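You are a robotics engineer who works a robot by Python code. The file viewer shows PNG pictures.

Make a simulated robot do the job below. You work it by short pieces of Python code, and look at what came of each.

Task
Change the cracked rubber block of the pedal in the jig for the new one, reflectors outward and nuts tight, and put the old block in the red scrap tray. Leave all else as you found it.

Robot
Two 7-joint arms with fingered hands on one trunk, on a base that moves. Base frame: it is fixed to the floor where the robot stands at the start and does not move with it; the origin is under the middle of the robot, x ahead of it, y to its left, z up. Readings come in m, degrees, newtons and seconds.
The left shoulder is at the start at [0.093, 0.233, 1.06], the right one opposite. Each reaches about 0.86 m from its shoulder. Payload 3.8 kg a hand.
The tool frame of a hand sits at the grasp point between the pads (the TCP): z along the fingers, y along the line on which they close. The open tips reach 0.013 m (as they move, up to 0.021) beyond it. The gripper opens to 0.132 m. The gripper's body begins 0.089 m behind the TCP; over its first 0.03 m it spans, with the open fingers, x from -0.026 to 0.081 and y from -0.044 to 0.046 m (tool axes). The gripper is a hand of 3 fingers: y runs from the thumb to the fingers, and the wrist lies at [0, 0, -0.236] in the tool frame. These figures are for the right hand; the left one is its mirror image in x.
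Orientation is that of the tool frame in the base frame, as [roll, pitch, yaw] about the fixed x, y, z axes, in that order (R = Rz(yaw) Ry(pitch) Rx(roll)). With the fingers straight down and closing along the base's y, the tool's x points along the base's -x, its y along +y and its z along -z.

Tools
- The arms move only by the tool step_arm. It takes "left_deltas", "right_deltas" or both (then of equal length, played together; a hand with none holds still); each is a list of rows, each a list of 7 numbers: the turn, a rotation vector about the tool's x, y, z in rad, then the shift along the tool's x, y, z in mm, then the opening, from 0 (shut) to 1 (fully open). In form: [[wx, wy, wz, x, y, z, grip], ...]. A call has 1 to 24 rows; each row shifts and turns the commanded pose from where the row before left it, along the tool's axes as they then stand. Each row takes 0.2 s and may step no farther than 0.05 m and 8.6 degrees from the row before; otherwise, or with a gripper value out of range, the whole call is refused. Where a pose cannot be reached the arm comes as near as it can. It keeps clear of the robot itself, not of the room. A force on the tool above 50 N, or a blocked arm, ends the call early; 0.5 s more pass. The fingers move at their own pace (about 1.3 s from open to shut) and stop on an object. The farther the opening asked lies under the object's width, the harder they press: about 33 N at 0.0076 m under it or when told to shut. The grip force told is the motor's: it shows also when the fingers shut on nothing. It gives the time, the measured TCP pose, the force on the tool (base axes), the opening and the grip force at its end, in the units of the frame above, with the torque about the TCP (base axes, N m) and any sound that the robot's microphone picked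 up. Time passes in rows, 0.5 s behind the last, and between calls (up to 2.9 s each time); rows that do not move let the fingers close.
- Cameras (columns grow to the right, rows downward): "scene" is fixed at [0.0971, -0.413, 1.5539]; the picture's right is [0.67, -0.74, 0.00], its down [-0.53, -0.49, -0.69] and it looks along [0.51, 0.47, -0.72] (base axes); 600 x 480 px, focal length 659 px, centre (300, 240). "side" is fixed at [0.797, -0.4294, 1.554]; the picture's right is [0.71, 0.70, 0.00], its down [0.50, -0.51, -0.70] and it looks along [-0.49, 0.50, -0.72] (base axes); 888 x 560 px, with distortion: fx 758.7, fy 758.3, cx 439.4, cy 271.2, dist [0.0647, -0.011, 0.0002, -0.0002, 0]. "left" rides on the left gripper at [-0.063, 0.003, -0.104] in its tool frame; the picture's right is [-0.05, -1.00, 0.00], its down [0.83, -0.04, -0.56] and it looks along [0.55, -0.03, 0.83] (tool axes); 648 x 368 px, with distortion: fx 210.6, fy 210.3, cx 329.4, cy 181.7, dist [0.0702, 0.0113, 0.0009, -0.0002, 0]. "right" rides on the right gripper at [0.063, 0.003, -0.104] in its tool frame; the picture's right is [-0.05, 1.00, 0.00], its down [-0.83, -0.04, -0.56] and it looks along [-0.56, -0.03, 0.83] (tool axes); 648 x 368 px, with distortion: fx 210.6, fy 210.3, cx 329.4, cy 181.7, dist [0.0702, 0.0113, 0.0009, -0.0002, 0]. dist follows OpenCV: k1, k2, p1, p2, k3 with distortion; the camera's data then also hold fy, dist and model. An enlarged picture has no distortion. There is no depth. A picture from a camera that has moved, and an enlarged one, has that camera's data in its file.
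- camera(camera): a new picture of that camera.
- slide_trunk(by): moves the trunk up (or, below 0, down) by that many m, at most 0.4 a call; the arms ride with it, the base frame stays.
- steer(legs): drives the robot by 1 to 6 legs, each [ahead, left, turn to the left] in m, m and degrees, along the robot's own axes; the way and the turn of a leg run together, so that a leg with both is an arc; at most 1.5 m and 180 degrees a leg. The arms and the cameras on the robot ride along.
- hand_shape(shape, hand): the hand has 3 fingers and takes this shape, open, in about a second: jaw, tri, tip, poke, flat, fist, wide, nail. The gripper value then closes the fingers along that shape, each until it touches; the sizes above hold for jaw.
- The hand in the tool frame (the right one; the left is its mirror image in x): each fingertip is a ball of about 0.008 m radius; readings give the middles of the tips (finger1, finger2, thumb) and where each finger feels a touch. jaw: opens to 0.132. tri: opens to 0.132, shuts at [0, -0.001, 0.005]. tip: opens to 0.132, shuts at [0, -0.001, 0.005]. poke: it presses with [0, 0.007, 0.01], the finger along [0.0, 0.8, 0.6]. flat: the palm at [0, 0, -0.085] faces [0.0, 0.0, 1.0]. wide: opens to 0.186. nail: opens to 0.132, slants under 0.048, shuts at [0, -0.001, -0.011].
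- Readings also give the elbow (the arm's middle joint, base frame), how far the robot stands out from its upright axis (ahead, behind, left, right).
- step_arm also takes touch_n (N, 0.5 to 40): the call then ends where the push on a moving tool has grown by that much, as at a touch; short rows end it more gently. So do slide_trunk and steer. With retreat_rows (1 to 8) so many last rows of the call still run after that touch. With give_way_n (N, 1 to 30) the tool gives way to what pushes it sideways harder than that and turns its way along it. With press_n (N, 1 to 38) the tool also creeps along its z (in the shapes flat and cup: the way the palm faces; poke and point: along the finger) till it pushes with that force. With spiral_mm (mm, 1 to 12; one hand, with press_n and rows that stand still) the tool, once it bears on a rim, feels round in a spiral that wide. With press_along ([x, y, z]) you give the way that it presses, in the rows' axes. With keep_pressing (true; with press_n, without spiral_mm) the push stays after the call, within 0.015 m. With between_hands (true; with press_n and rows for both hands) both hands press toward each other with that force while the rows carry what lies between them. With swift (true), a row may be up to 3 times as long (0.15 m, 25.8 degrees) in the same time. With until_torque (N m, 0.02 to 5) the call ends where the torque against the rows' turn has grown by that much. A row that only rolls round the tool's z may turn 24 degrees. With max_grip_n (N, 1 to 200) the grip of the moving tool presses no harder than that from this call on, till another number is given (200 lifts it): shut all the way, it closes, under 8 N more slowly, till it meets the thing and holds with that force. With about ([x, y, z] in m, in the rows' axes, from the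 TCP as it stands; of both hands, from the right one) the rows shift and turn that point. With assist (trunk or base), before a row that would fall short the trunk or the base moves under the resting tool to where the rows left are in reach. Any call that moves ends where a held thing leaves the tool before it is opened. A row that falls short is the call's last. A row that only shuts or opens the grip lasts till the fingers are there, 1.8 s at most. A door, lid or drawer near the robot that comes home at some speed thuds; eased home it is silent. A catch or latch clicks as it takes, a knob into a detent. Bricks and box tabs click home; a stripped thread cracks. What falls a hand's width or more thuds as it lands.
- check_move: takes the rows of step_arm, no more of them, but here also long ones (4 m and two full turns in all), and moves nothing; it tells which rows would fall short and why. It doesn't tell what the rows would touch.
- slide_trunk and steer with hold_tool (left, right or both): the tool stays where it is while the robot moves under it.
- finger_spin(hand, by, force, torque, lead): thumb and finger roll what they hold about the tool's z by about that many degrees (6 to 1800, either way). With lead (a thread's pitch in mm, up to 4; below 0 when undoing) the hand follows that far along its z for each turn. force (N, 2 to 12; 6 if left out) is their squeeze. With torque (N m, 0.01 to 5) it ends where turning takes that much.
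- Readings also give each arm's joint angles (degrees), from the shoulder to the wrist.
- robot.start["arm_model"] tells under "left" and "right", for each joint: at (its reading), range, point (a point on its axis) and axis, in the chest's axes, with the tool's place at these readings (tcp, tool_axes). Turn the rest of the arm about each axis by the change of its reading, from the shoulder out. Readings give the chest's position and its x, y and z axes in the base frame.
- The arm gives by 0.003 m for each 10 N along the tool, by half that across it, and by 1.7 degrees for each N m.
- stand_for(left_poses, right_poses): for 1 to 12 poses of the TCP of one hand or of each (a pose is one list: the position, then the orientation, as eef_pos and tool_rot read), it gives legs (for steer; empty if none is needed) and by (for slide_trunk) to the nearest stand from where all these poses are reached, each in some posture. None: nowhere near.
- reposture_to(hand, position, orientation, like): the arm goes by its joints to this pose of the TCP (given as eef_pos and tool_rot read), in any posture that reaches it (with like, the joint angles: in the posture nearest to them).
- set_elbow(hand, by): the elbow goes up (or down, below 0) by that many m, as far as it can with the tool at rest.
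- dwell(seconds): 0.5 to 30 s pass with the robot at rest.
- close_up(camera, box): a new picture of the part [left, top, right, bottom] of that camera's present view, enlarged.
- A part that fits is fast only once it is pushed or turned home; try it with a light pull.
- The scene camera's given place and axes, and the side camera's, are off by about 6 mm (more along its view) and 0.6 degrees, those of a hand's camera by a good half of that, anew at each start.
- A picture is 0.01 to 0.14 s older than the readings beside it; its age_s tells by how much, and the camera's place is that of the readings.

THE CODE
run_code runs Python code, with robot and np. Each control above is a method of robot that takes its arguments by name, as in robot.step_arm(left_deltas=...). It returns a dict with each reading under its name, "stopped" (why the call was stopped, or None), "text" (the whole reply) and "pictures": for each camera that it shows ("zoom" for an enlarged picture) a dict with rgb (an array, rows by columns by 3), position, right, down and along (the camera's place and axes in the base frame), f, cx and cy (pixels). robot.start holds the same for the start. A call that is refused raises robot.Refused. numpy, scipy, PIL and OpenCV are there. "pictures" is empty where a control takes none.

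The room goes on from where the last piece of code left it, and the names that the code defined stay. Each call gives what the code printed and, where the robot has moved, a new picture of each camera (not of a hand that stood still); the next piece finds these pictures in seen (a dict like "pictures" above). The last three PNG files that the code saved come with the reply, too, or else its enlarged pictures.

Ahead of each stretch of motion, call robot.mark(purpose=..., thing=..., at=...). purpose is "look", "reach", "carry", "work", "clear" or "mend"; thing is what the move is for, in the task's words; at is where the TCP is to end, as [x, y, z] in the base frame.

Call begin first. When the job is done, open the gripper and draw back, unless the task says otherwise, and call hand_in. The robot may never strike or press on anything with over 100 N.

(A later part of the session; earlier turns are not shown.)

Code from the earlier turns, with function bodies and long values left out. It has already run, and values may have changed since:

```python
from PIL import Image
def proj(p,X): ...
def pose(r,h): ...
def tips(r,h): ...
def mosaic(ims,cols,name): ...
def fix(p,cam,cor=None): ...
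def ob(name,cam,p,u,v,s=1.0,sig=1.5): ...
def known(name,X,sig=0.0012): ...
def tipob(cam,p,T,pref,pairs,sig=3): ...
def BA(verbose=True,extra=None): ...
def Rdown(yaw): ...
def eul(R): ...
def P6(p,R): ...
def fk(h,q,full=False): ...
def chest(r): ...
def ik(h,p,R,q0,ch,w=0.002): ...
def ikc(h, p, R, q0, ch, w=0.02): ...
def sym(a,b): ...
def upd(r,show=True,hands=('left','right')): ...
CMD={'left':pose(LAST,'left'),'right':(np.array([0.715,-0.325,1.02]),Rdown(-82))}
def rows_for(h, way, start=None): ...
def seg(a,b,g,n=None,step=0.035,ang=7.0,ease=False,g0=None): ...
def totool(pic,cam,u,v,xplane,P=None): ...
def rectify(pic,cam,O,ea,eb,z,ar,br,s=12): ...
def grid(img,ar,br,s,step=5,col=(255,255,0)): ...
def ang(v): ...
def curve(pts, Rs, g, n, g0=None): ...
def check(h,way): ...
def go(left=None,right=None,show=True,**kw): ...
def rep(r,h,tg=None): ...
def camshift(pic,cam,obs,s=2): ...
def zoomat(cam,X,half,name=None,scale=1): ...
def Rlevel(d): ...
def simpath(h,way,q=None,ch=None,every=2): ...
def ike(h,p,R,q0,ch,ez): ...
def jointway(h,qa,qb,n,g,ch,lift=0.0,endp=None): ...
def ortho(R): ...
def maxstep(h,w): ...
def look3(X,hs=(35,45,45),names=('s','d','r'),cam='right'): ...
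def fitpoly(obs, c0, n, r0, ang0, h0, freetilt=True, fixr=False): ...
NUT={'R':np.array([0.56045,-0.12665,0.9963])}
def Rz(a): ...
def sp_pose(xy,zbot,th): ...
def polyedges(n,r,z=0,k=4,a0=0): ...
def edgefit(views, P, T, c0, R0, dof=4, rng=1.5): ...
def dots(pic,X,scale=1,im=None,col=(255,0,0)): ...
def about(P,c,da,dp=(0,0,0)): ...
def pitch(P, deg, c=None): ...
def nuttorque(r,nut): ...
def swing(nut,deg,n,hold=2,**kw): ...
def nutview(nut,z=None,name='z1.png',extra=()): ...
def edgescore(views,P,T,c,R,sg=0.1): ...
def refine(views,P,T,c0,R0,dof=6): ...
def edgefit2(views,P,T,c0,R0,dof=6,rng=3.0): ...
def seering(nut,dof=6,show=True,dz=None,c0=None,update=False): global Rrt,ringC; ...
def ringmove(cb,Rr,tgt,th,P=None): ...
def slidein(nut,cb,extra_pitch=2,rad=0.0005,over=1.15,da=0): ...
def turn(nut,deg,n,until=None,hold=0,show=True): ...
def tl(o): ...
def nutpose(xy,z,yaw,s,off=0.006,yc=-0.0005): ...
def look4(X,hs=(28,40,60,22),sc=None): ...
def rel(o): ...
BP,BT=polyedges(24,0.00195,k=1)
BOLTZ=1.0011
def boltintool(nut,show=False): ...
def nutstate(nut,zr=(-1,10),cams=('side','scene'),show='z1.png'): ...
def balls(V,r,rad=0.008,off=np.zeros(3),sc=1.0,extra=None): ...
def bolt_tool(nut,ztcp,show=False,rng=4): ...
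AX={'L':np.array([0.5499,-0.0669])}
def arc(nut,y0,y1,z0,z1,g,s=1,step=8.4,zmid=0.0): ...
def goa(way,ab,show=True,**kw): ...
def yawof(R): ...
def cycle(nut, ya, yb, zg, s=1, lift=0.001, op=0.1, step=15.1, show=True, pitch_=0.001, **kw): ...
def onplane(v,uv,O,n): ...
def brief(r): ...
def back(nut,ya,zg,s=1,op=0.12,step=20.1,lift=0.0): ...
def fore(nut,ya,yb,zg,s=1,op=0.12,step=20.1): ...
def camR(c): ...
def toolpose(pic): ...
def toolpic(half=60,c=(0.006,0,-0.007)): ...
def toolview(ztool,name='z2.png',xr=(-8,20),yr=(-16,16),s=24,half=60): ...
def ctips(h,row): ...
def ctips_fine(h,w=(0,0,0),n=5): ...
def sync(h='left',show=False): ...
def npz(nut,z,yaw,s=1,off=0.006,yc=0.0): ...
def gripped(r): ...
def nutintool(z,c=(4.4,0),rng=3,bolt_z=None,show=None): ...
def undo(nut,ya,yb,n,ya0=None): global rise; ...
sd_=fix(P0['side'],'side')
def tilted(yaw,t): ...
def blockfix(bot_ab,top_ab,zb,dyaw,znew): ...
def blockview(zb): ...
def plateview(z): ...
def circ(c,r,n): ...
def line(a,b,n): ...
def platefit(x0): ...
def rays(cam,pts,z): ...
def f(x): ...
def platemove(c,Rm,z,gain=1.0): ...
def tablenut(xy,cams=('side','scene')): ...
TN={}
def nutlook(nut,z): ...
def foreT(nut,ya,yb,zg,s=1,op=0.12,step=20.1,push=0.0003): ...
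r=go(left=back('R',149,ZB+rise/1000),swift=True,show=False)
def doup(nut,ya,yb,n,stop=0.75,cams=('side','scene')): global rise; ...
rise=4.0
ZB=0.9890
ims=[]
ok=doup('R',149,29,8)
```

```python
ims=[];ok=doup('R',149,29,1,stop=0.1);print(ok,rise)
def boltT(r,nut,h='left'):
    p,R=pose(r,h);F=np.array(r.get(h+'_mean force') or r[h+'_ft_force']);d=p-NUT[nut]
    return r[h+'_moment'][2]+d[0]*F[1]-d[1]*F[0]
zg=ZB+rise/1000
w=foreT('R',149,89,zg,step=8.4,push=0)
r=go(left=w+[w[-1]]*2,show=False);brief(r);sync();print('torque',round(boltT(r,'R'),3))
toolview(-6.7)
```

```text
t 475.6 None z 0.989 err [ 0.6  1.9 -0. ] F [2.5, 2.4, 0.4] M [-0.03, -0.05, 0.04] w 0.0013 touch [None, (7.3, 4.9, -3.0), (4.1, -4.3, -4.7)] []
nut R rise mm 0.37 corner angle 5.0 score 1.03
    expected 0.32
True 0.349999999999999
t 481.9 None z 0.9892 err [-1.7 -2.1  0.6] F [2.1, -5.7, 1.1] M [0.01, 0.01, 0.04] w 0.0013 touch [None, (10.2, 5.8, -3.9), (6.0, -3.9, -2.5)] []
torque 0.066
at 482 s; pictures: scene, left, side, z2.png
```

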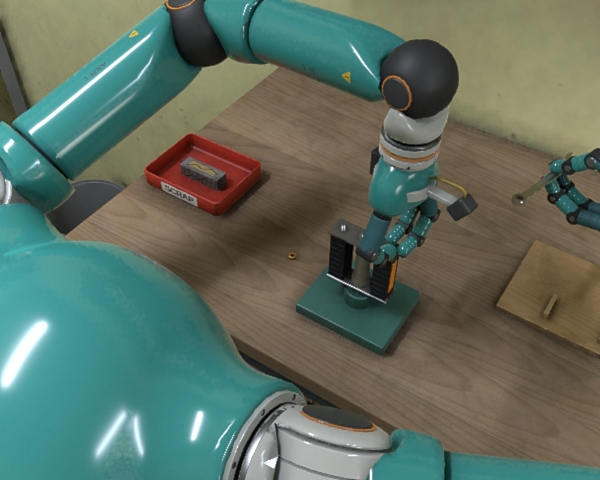

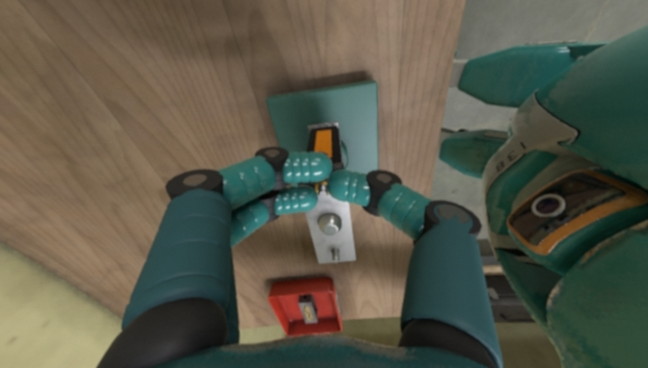

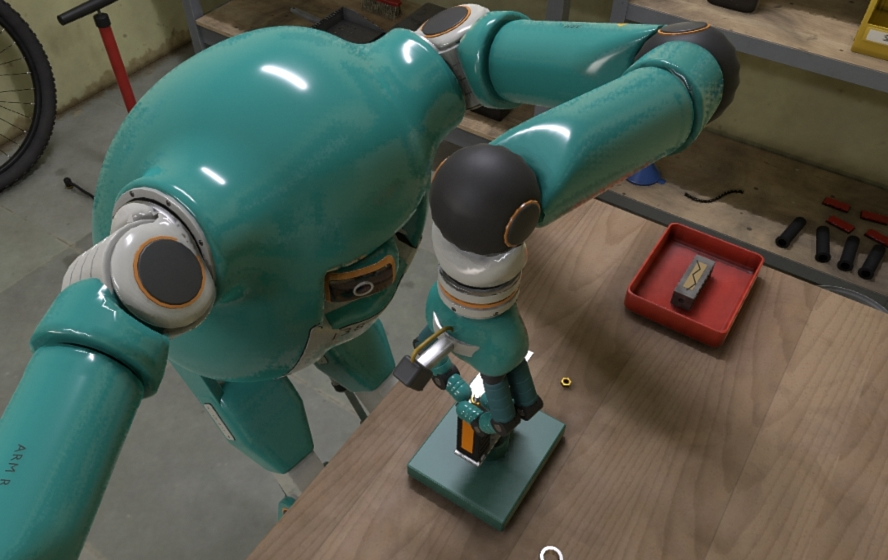

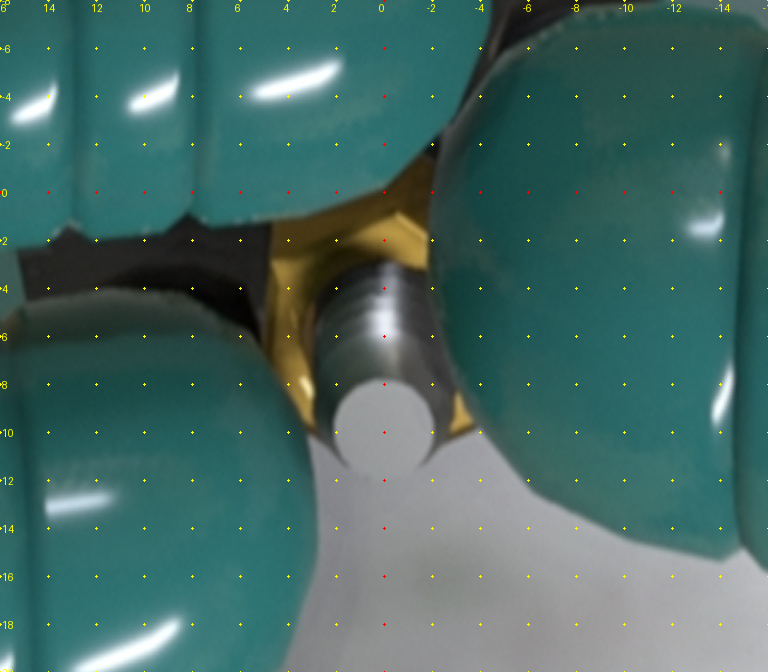

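```python
p,R=CMD['left']
w=arc('R',89,29,p[2],p[2]-0.0001,0.0)
r=go(left=w+[w[-1]]*2,show=False);brief(r);sync();print('torque',round(boltT(r,'R'),3))
a=toolview(-6.7,None,s=20)
r=go(left=back('R',149,ZB,lift=0.001),swift=True,show=False);sync()
m,a_=nutstate('R',zr=(-0.6,0.9),show='z1.png')
b=toolview(-6.7,None,s=20);mosaic([a,b],2,'z2.png')
```

```text
t 483.9 None z 0.9891 err [-2.5 -3.4 -0.2] F [-5.3, -7.1, -0.9] M [0.04, -0.03, -0.01] w 0.0006 touch [None, (10.3, 5.1, -4.8), (4.6, -3.0, -4.5)] []
torque 0.014
nut R rise mm 0.5 corner angle 54.0 score 0.7
at 487 s; pictures: scene, left, side, z1.png, z2.png
```

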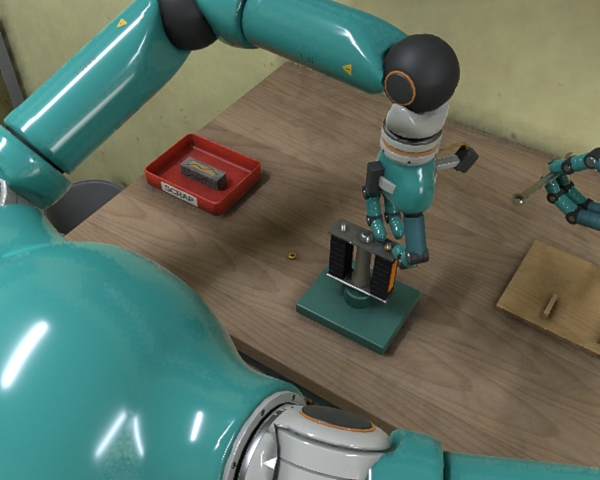

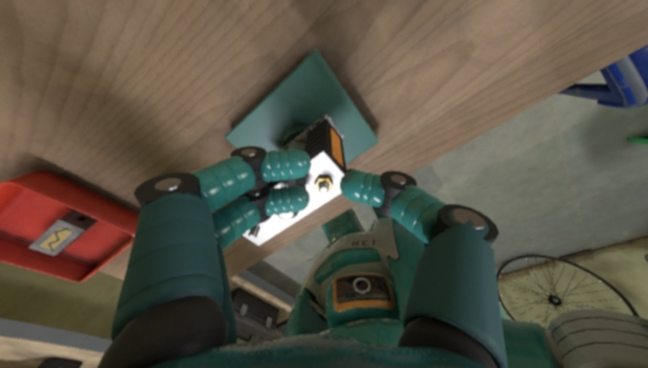

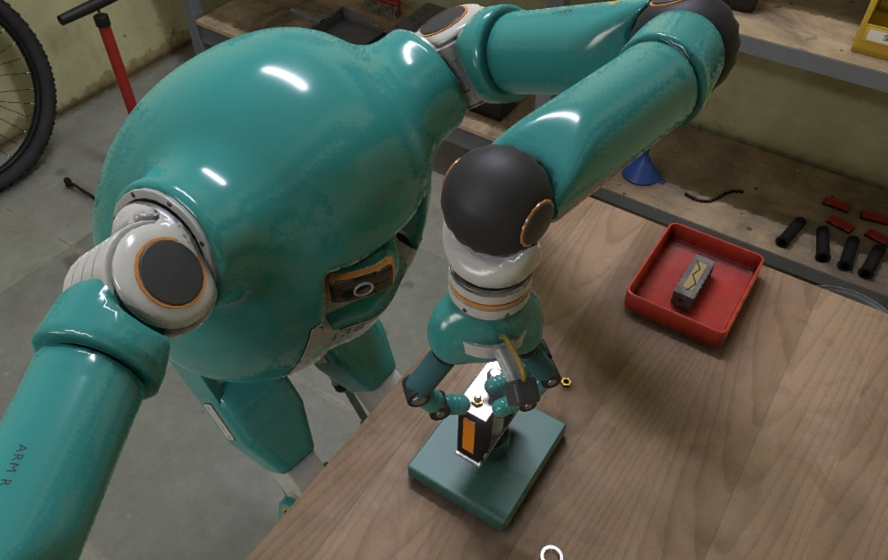

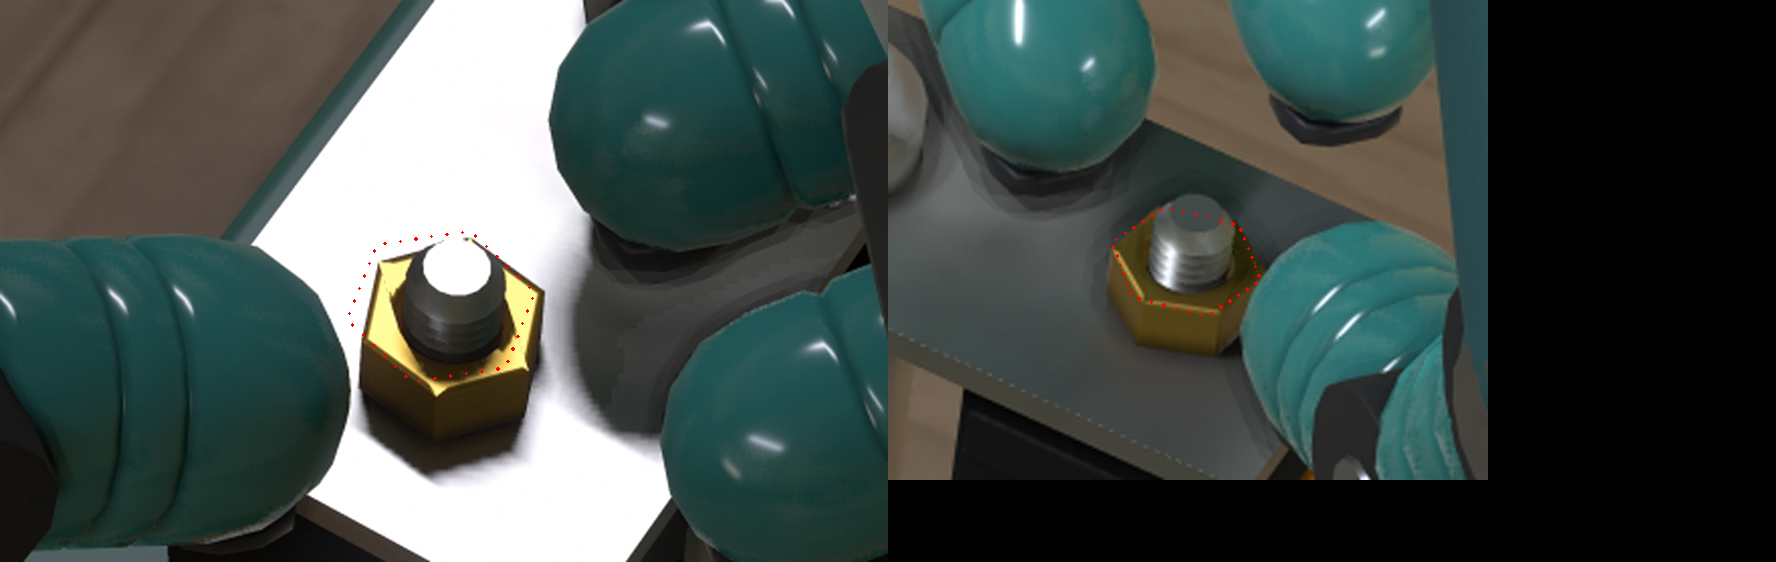

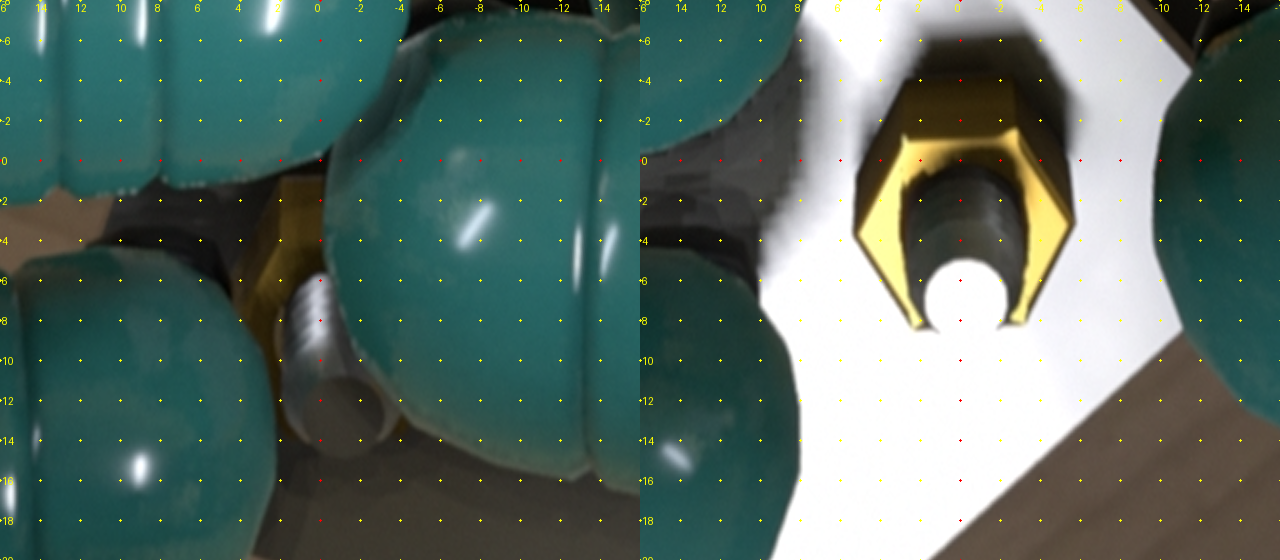

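```python
def boltfit(nut,cams=('side','scene')):
    X0=np.array([*NUT[nut][:2],BOLTZ]);vs=[fix(zoomat(c,X0,{'side':30,'scene':18}[c]),c) for c in cams]
    sc=lambda x:sum(edgescore(vs,BP,BT,X0+np.array([x[0],x[1],0])/1000,np.eye(3),0.1))
    g=np.arange(-2,2.01,0.15);b=max((sc((a,b_)),a,b_) for a in g for b_ in g)
    g=np.arange(-.12,.13,0.04);b=max((sc((b[1]+a,b[2]+b_)),b[1]+a,b[2]+b_) for a in g for b_ in g)
    print('bolt',nut,'shift',np.round(b[1:],2),round(b[0],2));return X0[:2]+np.array(b[1:])/1000,[dots(v,X0+[b[1]/1000,b[2]/1000,0]+BP) for v in vs]
NUT0={k:v.copy() for k,v in NUT.items()}
xr_,i1=boltfit('R');xl_,i2=boltfit('L',('scene',))
mosaic(i1+i2,3,'z2.png')
NUT['R'][:2]=xr_
m,a_=nutstate('R',zr=(-0.6,0.9),show='z1.png')
J=np.array([onplane(sd_,uv,np.array([0,0,0.878]),np.array([0,0,1.])) for uv in((565,425),(504,516),(408,466))]);print(np.round(J,3))
```

```text
bolt R shift [0.74 0.33] 0.8
bolt L shift [0.33 0.18] 0.18
nut R rise mm 0.1 corner angle 1.0 score 0.94
[[ 0.596 -0.023  0.878]
 [ 0.615 -0.142  0.878]
 [ 0.514 -0.168  0.878]]
at 487 s; pictures: z1.png
```

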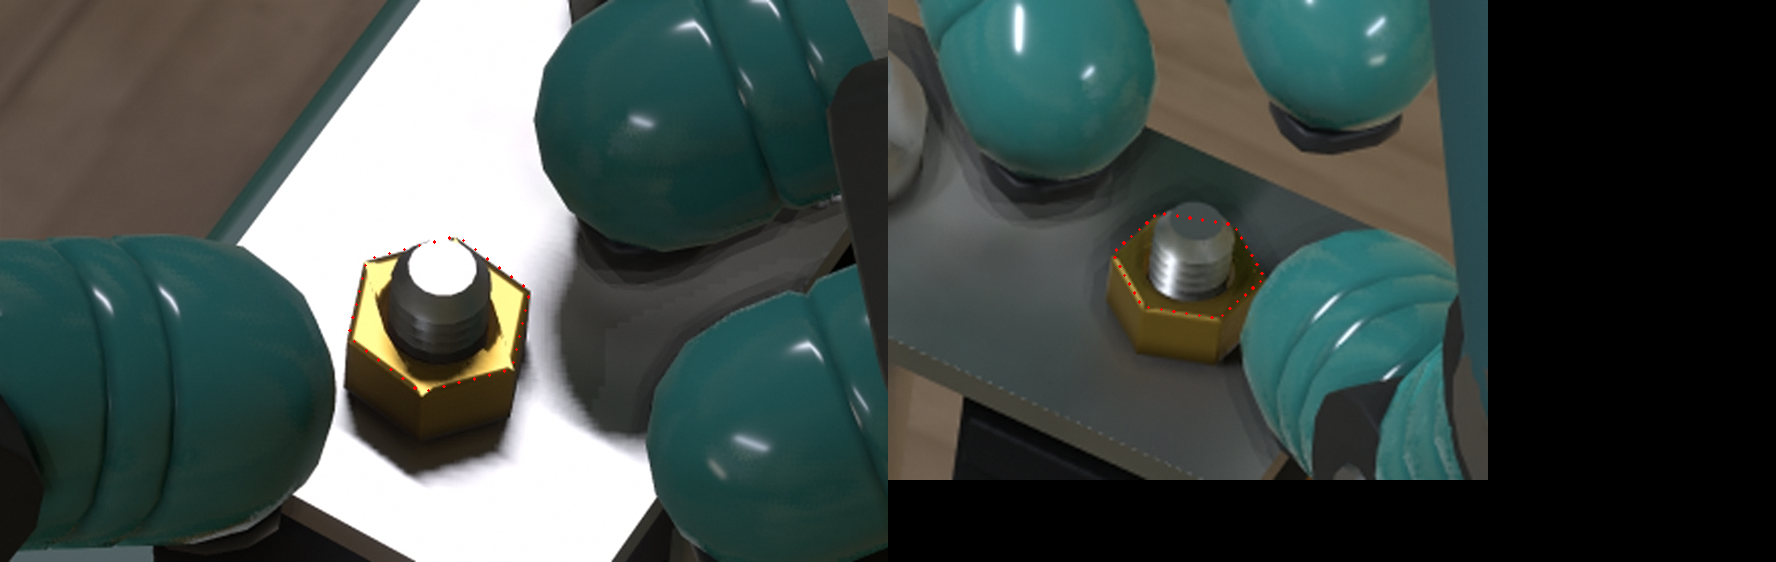

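```python
NUT['L'][:2]=NUT0['L'][:2]+np.array([0.0003,0.0002])
AX['R']=NUT['R'][:2]+np.array([-0.0005,0.0])
p,R=CMD['left'];pe,Re=npz('R',0.9895,303,-1)
robot.mark(purpose='reach',thing='right nut',at=[float(x) for x in pe])
p2=p+[0,0,0.009]
w=[(p+[0,0,0.004],R,0.12),(p2,R,0.12)]
w+=curve([p2,p2+[0,0,0.006],pe+[0,0,0.016],pe+[0,0,0.010]],(R,np.array([0,0,-np.radians(154)])),0.11,9)
w+=[(pe+[0,0,0.004],Re,0.11),(pe,Re,0.11),(pe,Re,0.11)]
print(check('left',w))
r=go(left=w,swift=True,show=False);brief(r);sync(show=True);print(r['left_joint angles'])
o,im=nutintool(-(NUT['R'][2]+0.0001-CMD['left'][0][2])*1000,c=(-7.6,0),bolt_z=(4,6));print(o);im.save('z2.png')
X=NUT['R']
mosaic([Image.fromarray(zoomat('side',X,40)['rgb']),Image.fromarray(zoomat('scene',X,28)['rgb']),Image.fromarray(zoomat('right',X,22)['rgb']).rotate(-90,expand=True)],3,'z1.png')
```

```text
every row is in reach
left fingertips at the last pose, as now bent (base frame): [[0.544, -0.13, 1.001], [0.557, -0.15, 1.001], [0.578, -0.122, 1.001]]
t 490.5 None z 0.9895 err [ 0.4  1.2 -0.1] F [0.3, 0.2, 0.3] M [0.03, -0.03, 0.0] w 0.0144 touch [] []
  sync left cmd drift [ 0.1 -0.1 -0. ] reading-cmd [ 0.3  1.3 -0.1]
[153.8, 27.4, -88.5, 87.2, -54.8, 83.4, 116.4]
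[-7.8, 0.3, 1.0, 0.36, -0.35, 0.25]
at 490 s; pictures: scene, left, side, z2.png
```

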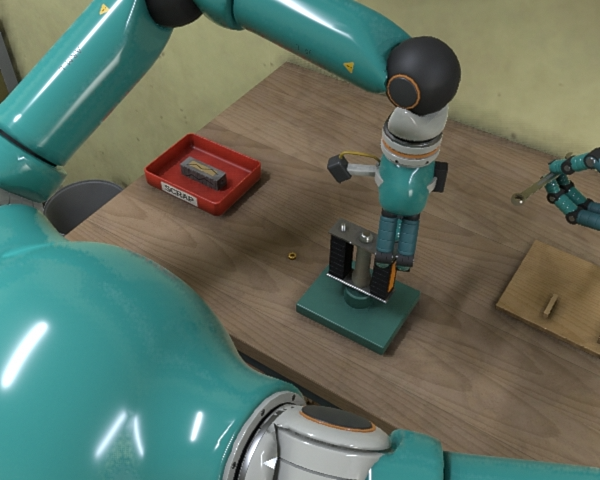

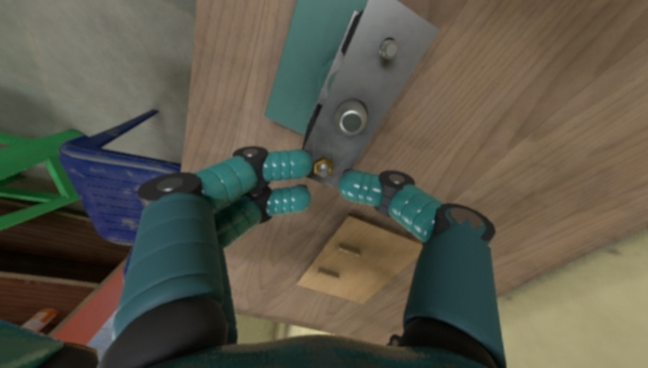

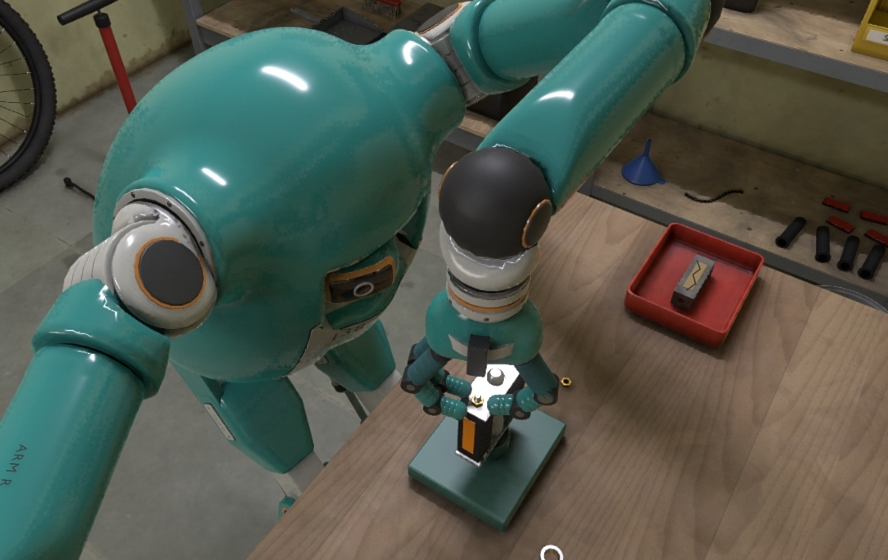

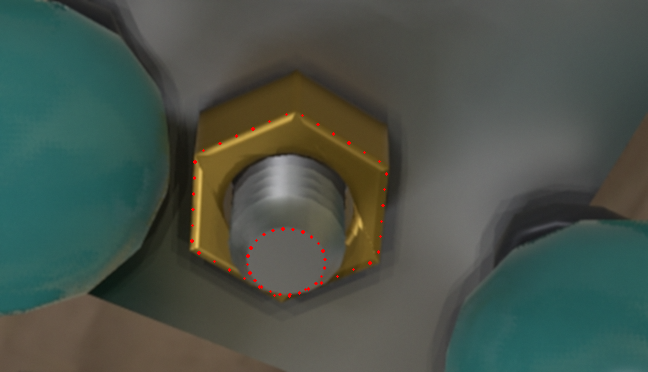

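```python
import inspect
robot.mark(purpose='work',thing='right nut',at=[float(x) for x in npz('R',0.9889,267,-1)[0]])
zg=0.9889
w=[npz('R',zg,303,-1)+(0.08,),npz('R',zg,303,-1)+(0.0,),npz('R',zg,303,-1)+(0.0,),npz('R',zg,303,-1)+(0.0,)]
r=go(left=w,max_grip_n=12,show=False);brief(r);sync(show=True);print('boltT',round(boltT(r,'R'),3),r.get('left_mean force'),r['left_finger_force'])
o,im=nutintool(-7.3,c=(-7.6,0),rng=2);print(o)
a=toolview(-7.3,None,xr=(-20,8),s=18);mosaic([a,im],2,'z2.png')
```

```text
t 492.6 None z 0.9889 err [ 1.4 -0.8 -0.8] F [1.3, 1.4, 2.9] M [0.0, 0.0, 0.02] w 0.0007 touch [(-8.0, 6.2, -4.1), None, (-5.2, -4.1, -2.8)] []
  sync left cmd drift [ 0.   0.1 -0. ] reading-cmd [ 1.4 -0.9 -0.8]
boltT 0.028 [0.97, 0.46, 1.52] 12.2
[-7.9, -0.1, 2.0, 0.24]
at 493 s; pictures: scene, left, side, z2.png
```

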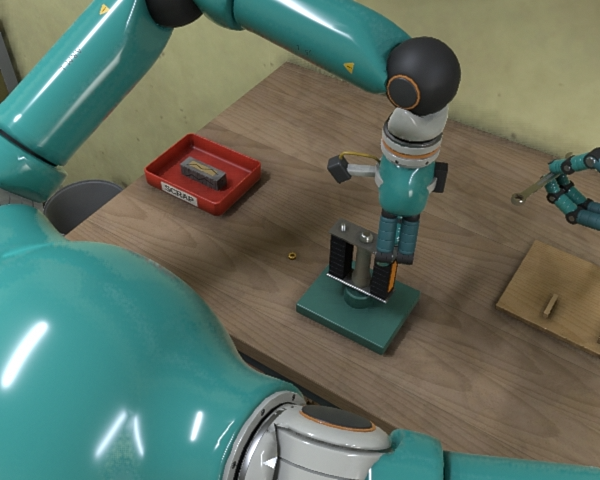

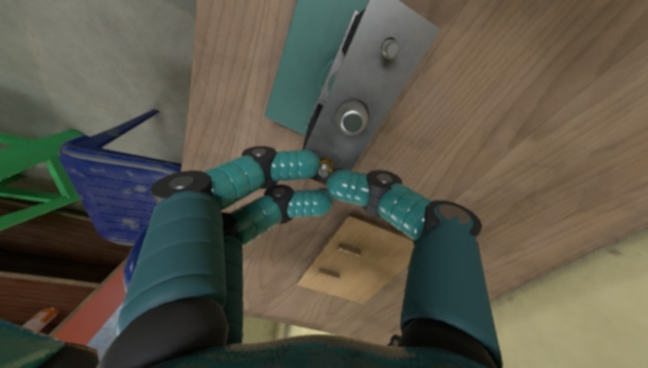

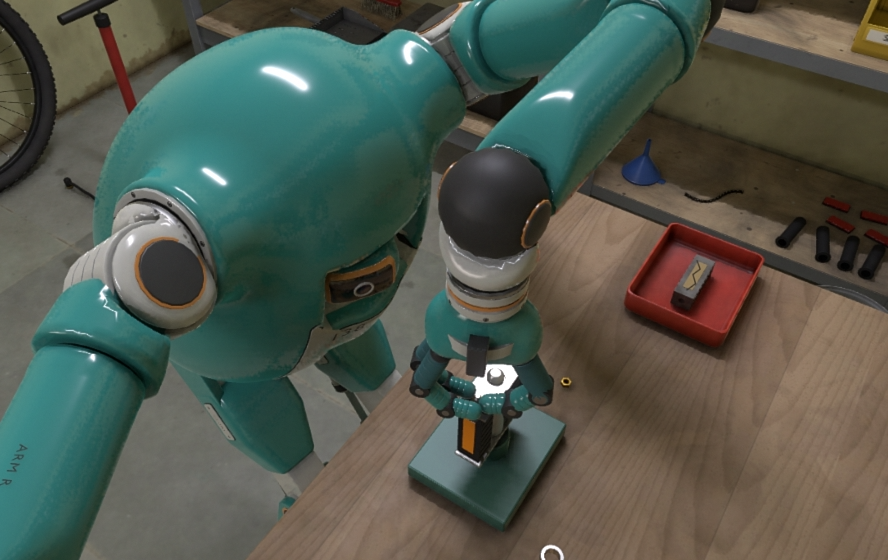

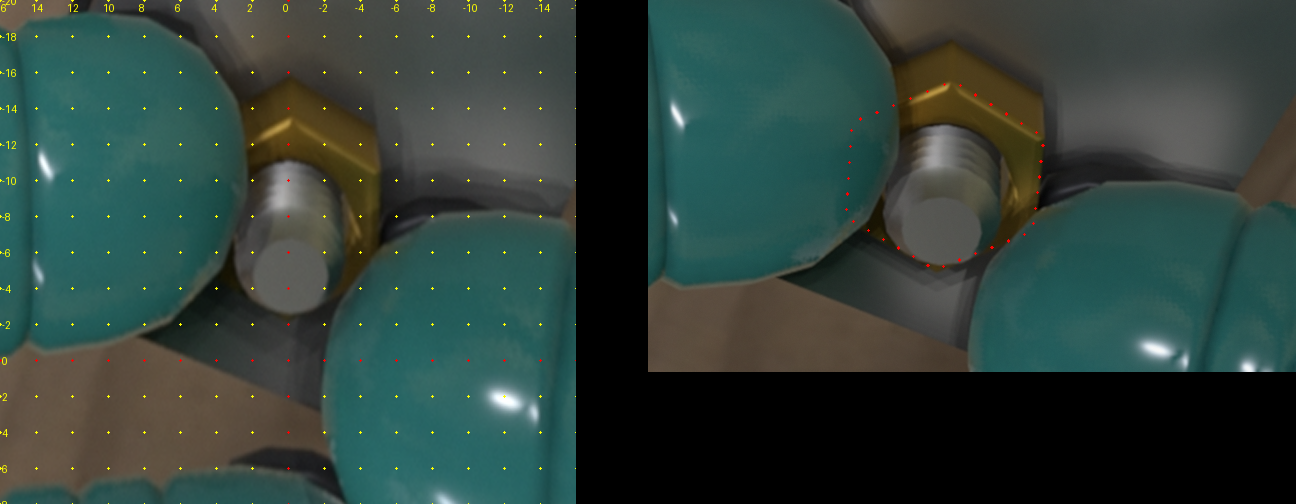

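```python
w=arc('R',303,271,zg,zg-0.0001,0.0,-1,4.01);w+= [w[-1]]*2
r=goa(w,[-0.006,0,0],show=False,until_torque=0.10);brief(r);sync(show=True);print('yaw',yawof(CMD['left'][1]),'boltT',round(boltT(r,'R'),3),r.get('left_mean force'),r['left_finger_force'])
o,im=nutintool(-7.3,c=(-7.6,0),rng=2);print(o)
a=toolview(-7.3,None,xr=(-20,8),s=18);mosaic([a,im],2,'z2.png')
```

```text
t 495.8 None z 0.9888 err [0.8 0.2 0.8] F [1.0, -2.6, -0.2] M [-0.04, 0.01, 0.07] w 0.0 touch [(-7.9, 5.8, -2.9), None, (-6.0, -5.0, -2.6)] []
  sync left cmd drift [-0.   0.   0.1] reading-cmd [0.8 0.2 0.7]
yaw 271.0 boltT 0.078 [1.46, -2.2, -0.01] 12.3
[-8.0, -0.2, -22.0, 0.26]
at 496 s; pictures: scene, left, side, z2.png
```

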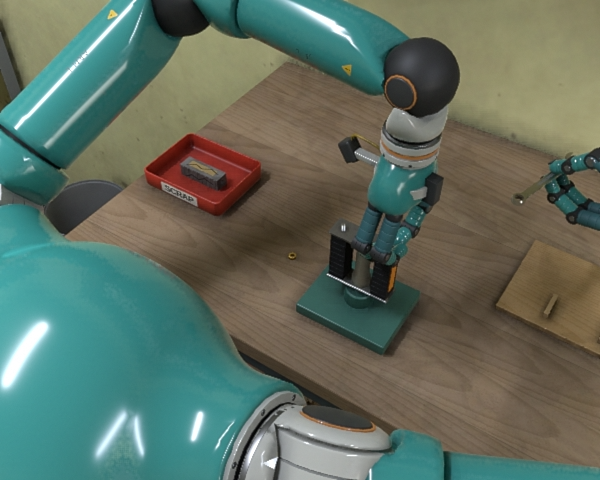

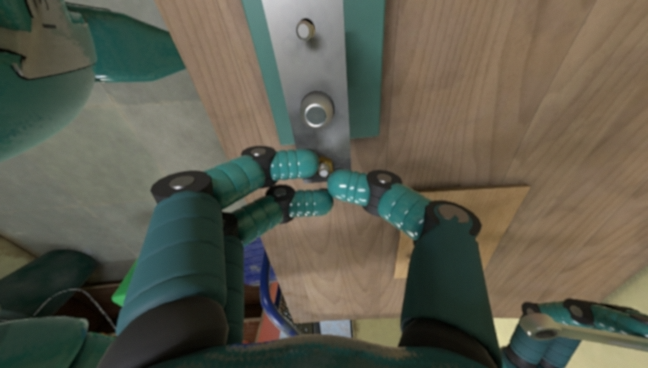

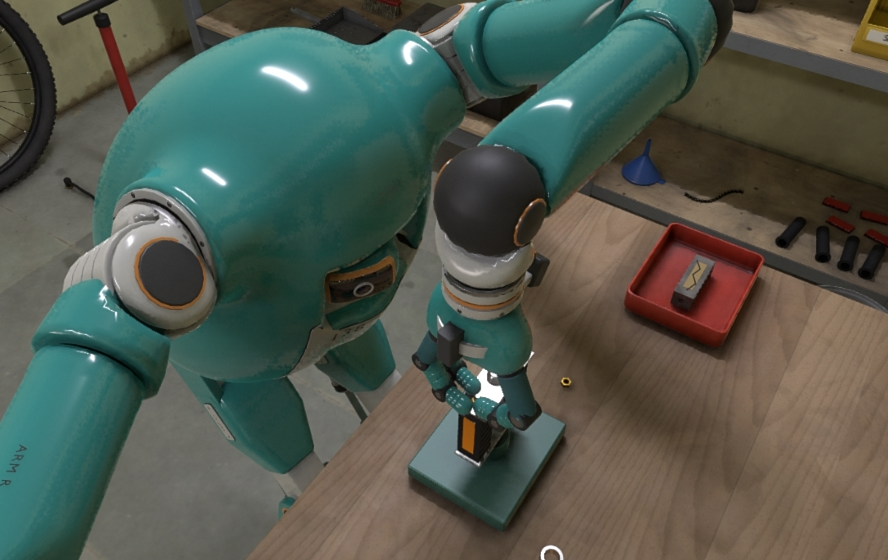

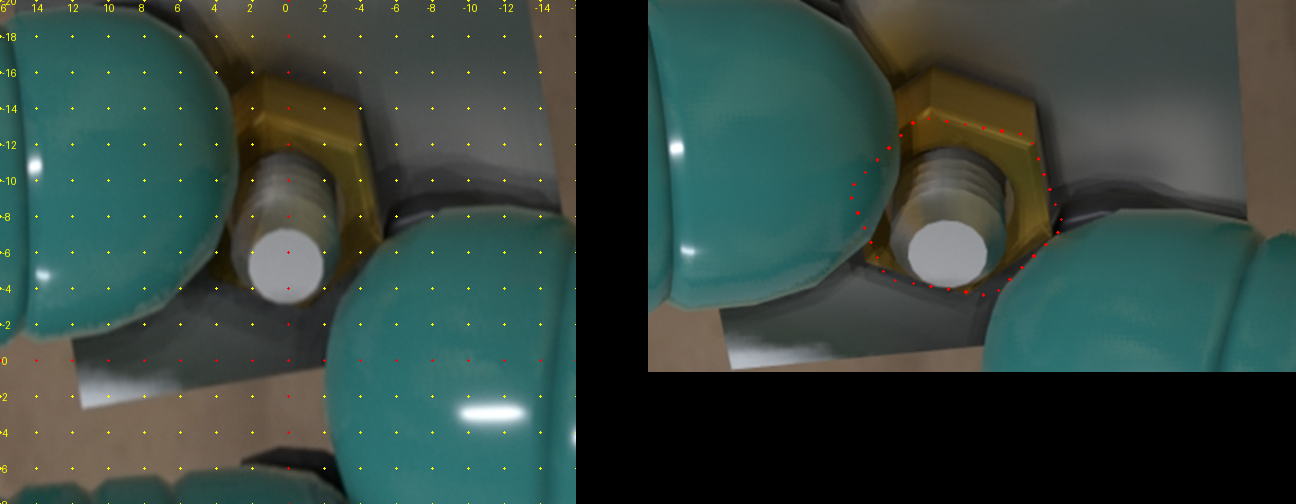

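```python
p,R=CMD['left']
r=go(left=[(p,R,0.0)]*5,max_grip_n=20,show=False);brief(r);sync(show=True);print('yaw',yawof(CMD['left'][1]),'boltT',round(boltT(r,'R'),3),r.get('left_mean force'),r['left_finger_force'])
o,im=nutintool(-7.3,c=(-7.6,0),rng=2);print(o)
a=toolview(-7.3,None,xr=(-20,8),s=18);mosaic([a,im],2,'z2.png')
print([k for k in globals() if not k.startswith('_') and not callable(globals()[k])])
```

```text
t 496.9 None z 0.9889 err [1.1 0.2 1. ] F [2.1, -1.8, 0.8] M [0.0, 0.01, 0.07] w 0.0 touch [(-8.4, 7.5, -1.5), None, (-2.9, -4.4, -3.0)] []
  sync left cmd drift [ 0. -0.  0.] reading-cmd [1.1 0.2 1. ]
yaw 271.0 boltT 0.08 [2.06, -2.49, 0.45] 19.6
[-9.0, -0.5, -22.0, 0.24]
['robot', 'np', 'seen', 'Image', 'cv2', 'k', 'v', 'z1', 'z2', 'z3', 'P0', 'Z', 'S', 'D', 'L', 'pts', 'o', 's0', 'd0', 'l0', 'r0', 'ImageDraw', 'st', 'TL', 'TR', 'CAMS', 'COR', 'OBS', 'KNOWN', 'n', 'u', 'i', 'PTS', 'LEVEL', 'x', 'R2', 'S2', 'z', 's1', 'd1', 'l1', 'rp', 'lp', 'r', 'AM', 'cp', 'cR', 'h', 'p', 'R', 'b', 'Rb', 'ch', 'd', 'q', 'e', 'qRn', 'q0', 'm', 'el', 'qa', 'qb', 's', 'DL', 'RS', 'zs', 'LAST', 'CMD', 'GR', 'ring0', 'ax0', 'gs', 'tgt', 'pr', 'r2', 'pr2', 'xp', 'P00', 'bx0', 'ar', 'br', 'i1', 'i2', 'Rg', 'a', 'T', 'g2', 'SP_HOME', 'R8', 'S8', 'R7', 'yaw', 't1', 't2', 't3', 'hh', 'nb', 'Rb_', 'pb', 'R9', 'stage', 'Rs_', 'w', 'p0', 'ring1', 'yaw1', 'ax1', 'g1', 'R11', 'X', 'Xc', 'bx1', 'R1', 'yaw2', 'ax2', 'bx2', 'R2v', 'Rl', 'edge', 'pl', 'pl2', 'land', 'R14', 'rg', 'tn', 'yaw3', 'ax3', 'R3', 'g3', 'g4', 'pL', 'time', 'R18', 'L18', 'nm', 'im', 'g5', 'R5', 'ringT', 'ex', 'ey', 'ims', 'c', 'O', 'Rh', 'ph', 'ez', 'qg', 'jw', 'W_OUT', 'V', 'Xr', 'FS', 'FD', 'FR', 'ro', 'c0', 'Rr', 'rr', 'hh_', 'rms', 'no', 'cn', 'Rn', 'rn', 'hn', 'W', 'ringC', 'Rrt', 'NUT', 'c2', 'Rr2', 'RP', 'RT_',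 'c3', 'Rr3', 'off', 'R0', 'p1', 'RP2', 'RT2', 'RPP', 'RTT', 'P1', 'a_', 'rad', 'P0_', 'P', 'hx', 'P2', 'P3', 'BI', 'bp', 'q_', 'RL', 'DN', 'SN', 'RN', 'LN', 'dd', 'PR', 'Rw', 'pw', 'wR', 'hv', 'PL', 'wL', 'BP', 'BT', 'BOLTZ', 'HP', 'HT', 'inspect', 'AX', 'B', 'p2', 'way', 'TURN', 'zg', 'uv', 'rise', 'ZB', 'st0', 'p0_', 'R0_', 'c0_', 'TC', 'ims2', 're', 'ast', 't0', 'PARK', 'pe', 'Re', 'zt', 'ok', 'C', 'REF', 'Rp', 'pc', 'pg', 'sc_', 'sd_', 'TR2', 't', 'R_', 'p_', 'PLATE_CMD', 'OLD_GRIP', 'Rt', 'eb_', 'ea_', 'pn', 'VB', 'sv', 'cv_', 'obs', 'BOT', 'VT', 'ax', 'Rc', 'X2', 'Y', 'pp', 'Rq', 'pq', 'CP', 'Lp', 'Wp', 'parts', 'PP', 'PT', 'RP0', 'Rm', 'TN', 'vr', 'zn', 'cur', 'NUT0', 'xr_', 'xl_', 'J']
at 497 s; pictures: scene, side, z2.png
```

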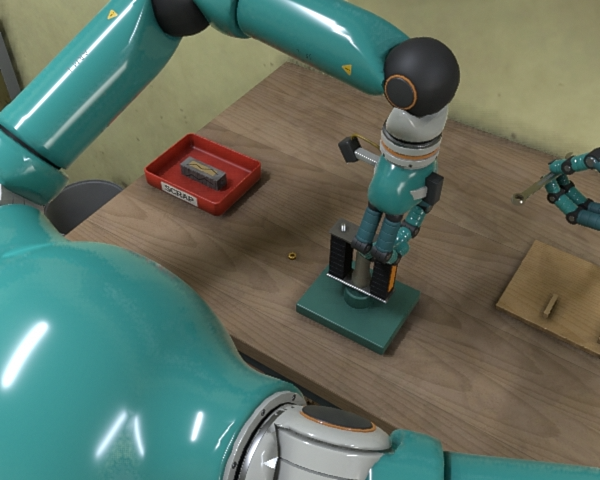

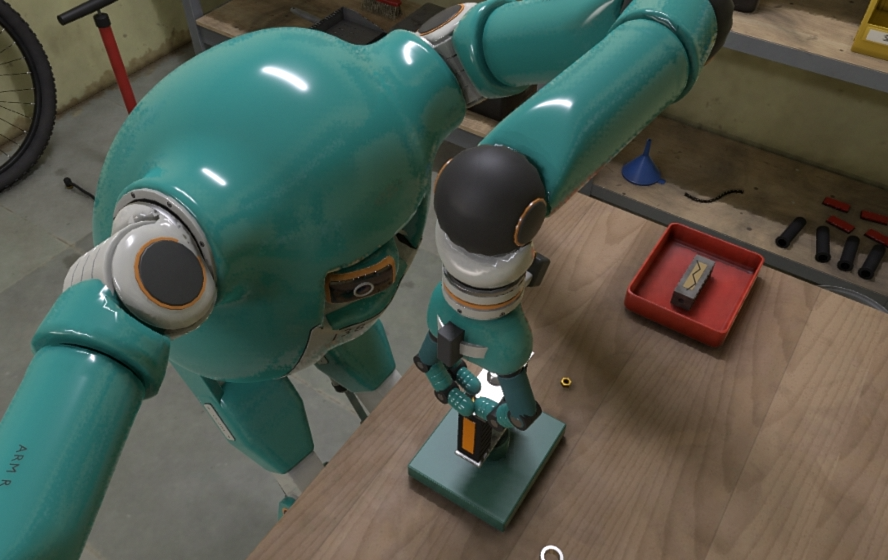

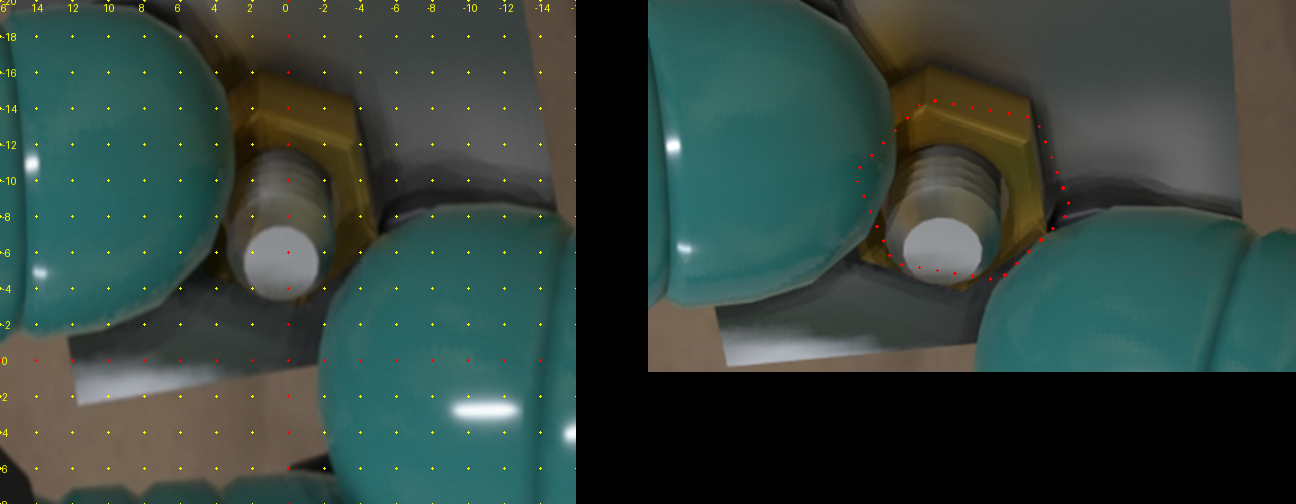

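```python
X,ca,vv=tablenut(TN['L'][0][:2]);TN['L']=(X,ca)
yp=180+ca+5
pt,Rt=nutpose(X[:2],0.8665,yp,-1,0.006,0.0)
robot.mark(purpose='reach',thing='left nut',at=[float(x) for x in pt-[0,0,0.009]])
p,R=CMD['left'];p1=p+[0,0,0.013]
w=[(p,R,0.13),(p+[0,0,0.004],R,0.13),(p1,R,0.13)]
w+=curve([p1,p1+[0,0.01,0.035],[pt[0],pt[1]+0.005,1.075],[pt[0],pt[1]+0.004,0.97],pt+[0,0,0.012]],(R,Rt),0.15,11,g0=0.13)
w+=[(pt+[0,0,0.003],Rt,0.15),(pt,Rt,0.15)]
for q in w: print(np.round(q[0],3),round(yawof(q[1])))
print(check('left',w));simpath('left',w,every=3)
```

```text
[559.55  29.99 864.71] corner 40.9 0.96
[ 0.561 -0.132  0.989] 271
[ 0.561 -0.132  0.993] 271
[ 0.561 -0.132  1.002] 271
[ 0.561 -0.122  1.014] 267
[ 0.56  -0.103  1.025] 263
[ 0.559 -0.079  1.031] 259
[ 0.558 -0.054  1.032] 255
[ 0.557 -0.029  1.027] 251
[ 0.557 -0.008  1.016] 246
[0.556 0.008 0.997] 242
[0.556 0.019 0.973] 238
[0.555 0.025 0.944] 234
[0.555 0.027 0.912] 230
[0.555 0.026 0.879] 226
[0.555 0.026 0.87 ] 226
[0.555 0.026 0.866] 226
every row is in reach
left fingertips at the last pose, as now bent (base frame): [[0.555, 0.042, 0.875], [0.547, 0.016, 0.88], [0.562, 0.018, 0.877]]
0 [ 0.561 -0.132  0.989] [150.  27. -83.  88. -59.  87.  87.] 0.0 elbow [0.52 0.16 1.22] wrist [ 0.56 -0.13  1.23]
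3 [ 0.561 -0.122  1.014] [151.  29. -81.  87. -58.  90.  82.] 0.0 elbow [0.51 0.17 1.23] wrist [ 0.56 -0.12  1.25]
6 [ 0.558 -0.054  1.032] [149.  41. -78.  97. -57.  94.  70.] 0.0 elbow [0.51 0.24 1.23] wrist [ 0.56 -0.05  1.27]
9 [0.556 0.008 0.997] [143.  51. -76. 109. -61.  92.  58.] 0.0 elbow [0.51 0.3  1.21] wrist [0.56 0.01 1.23]
12 [0.555 0.027 0.912] [133.  53. -80. 118. -71.  85.  49.] 0.0 elbow [0.52 0.32 1.16] wrist [0.56 0.03 1.15]
15 [0.555 0.026 0.866] [129.  51. -83. 120. -77.  82.  46.] 0.0 elbow [0.53 0.32 1.14] wrist [0.56 0.03 1.1 ]
at 497 s; pictures: scene, side, 1829_zoom.png, 1830_zoom.png
```

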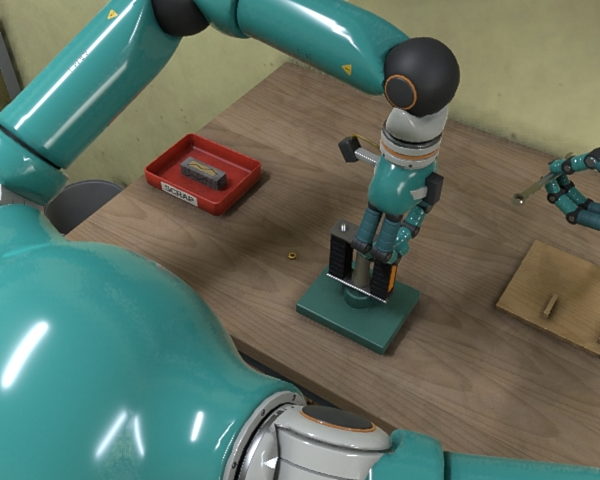

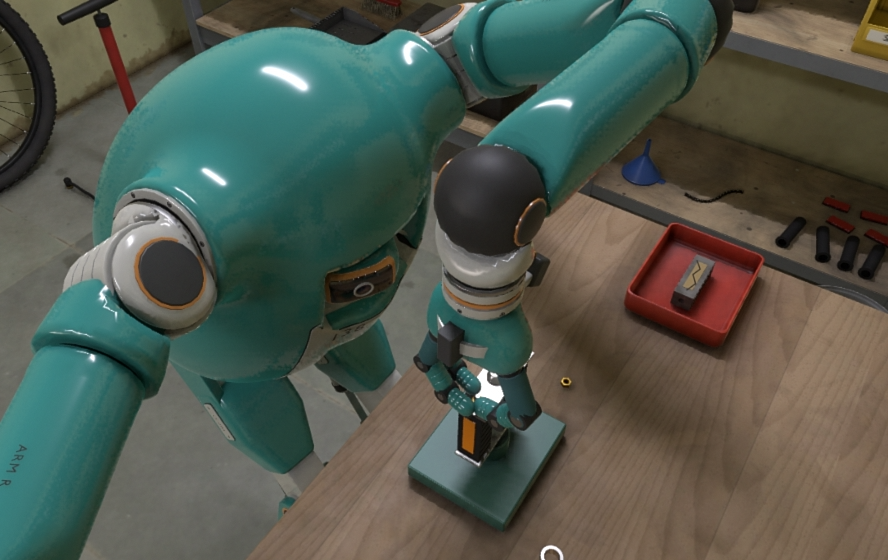

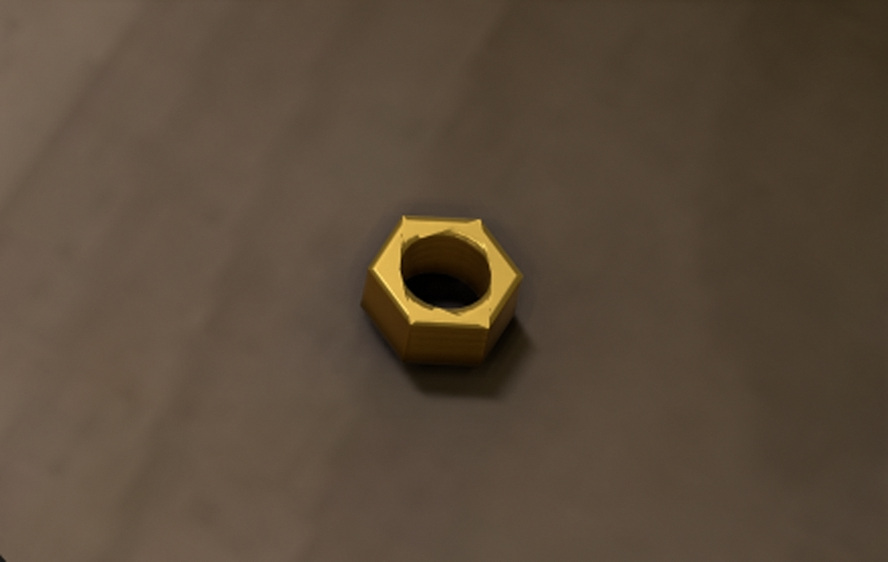

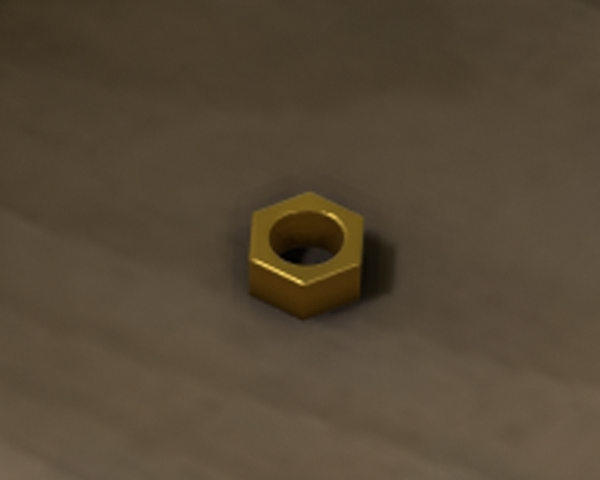

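```python
r=go(left=w,max_grip_n=8,show=False);brief(r);sync(show=True)
zt=(CMD['left'][0][2]-0.8648)*1000
o,im=nutintool(zt,c=(-7.6,0),rng=4);print(zt,o)
a=toolview(zt,None,xr=(-22,6),s=18);mosaic([a,im],2,'z2.png')
print(nutstate('R',zr=(-0.6,0.8)))
```

```text
t 501.4 None z 0.8665 err [-1.1 -1.4 -2.1] F [1.0, -0.1, -0.2] M [-0.01, 0.02, 0.04] w 0.0184 touch [] []
  sync left cmd drift [-0.3 -0.7 -0.8] reading-cmd [-0.8 -0.7 -1.3]
0.8666666666666822 [-6.2, 0.9, 6.0, 0.31]
nut R rise mm 0.15 corner angle 45.0 score 0.94
(np.float64(0.15000000000000002), np.float64(45.0))
at 501 s; pictures: scene, left, side, z2.png, z1.png
```

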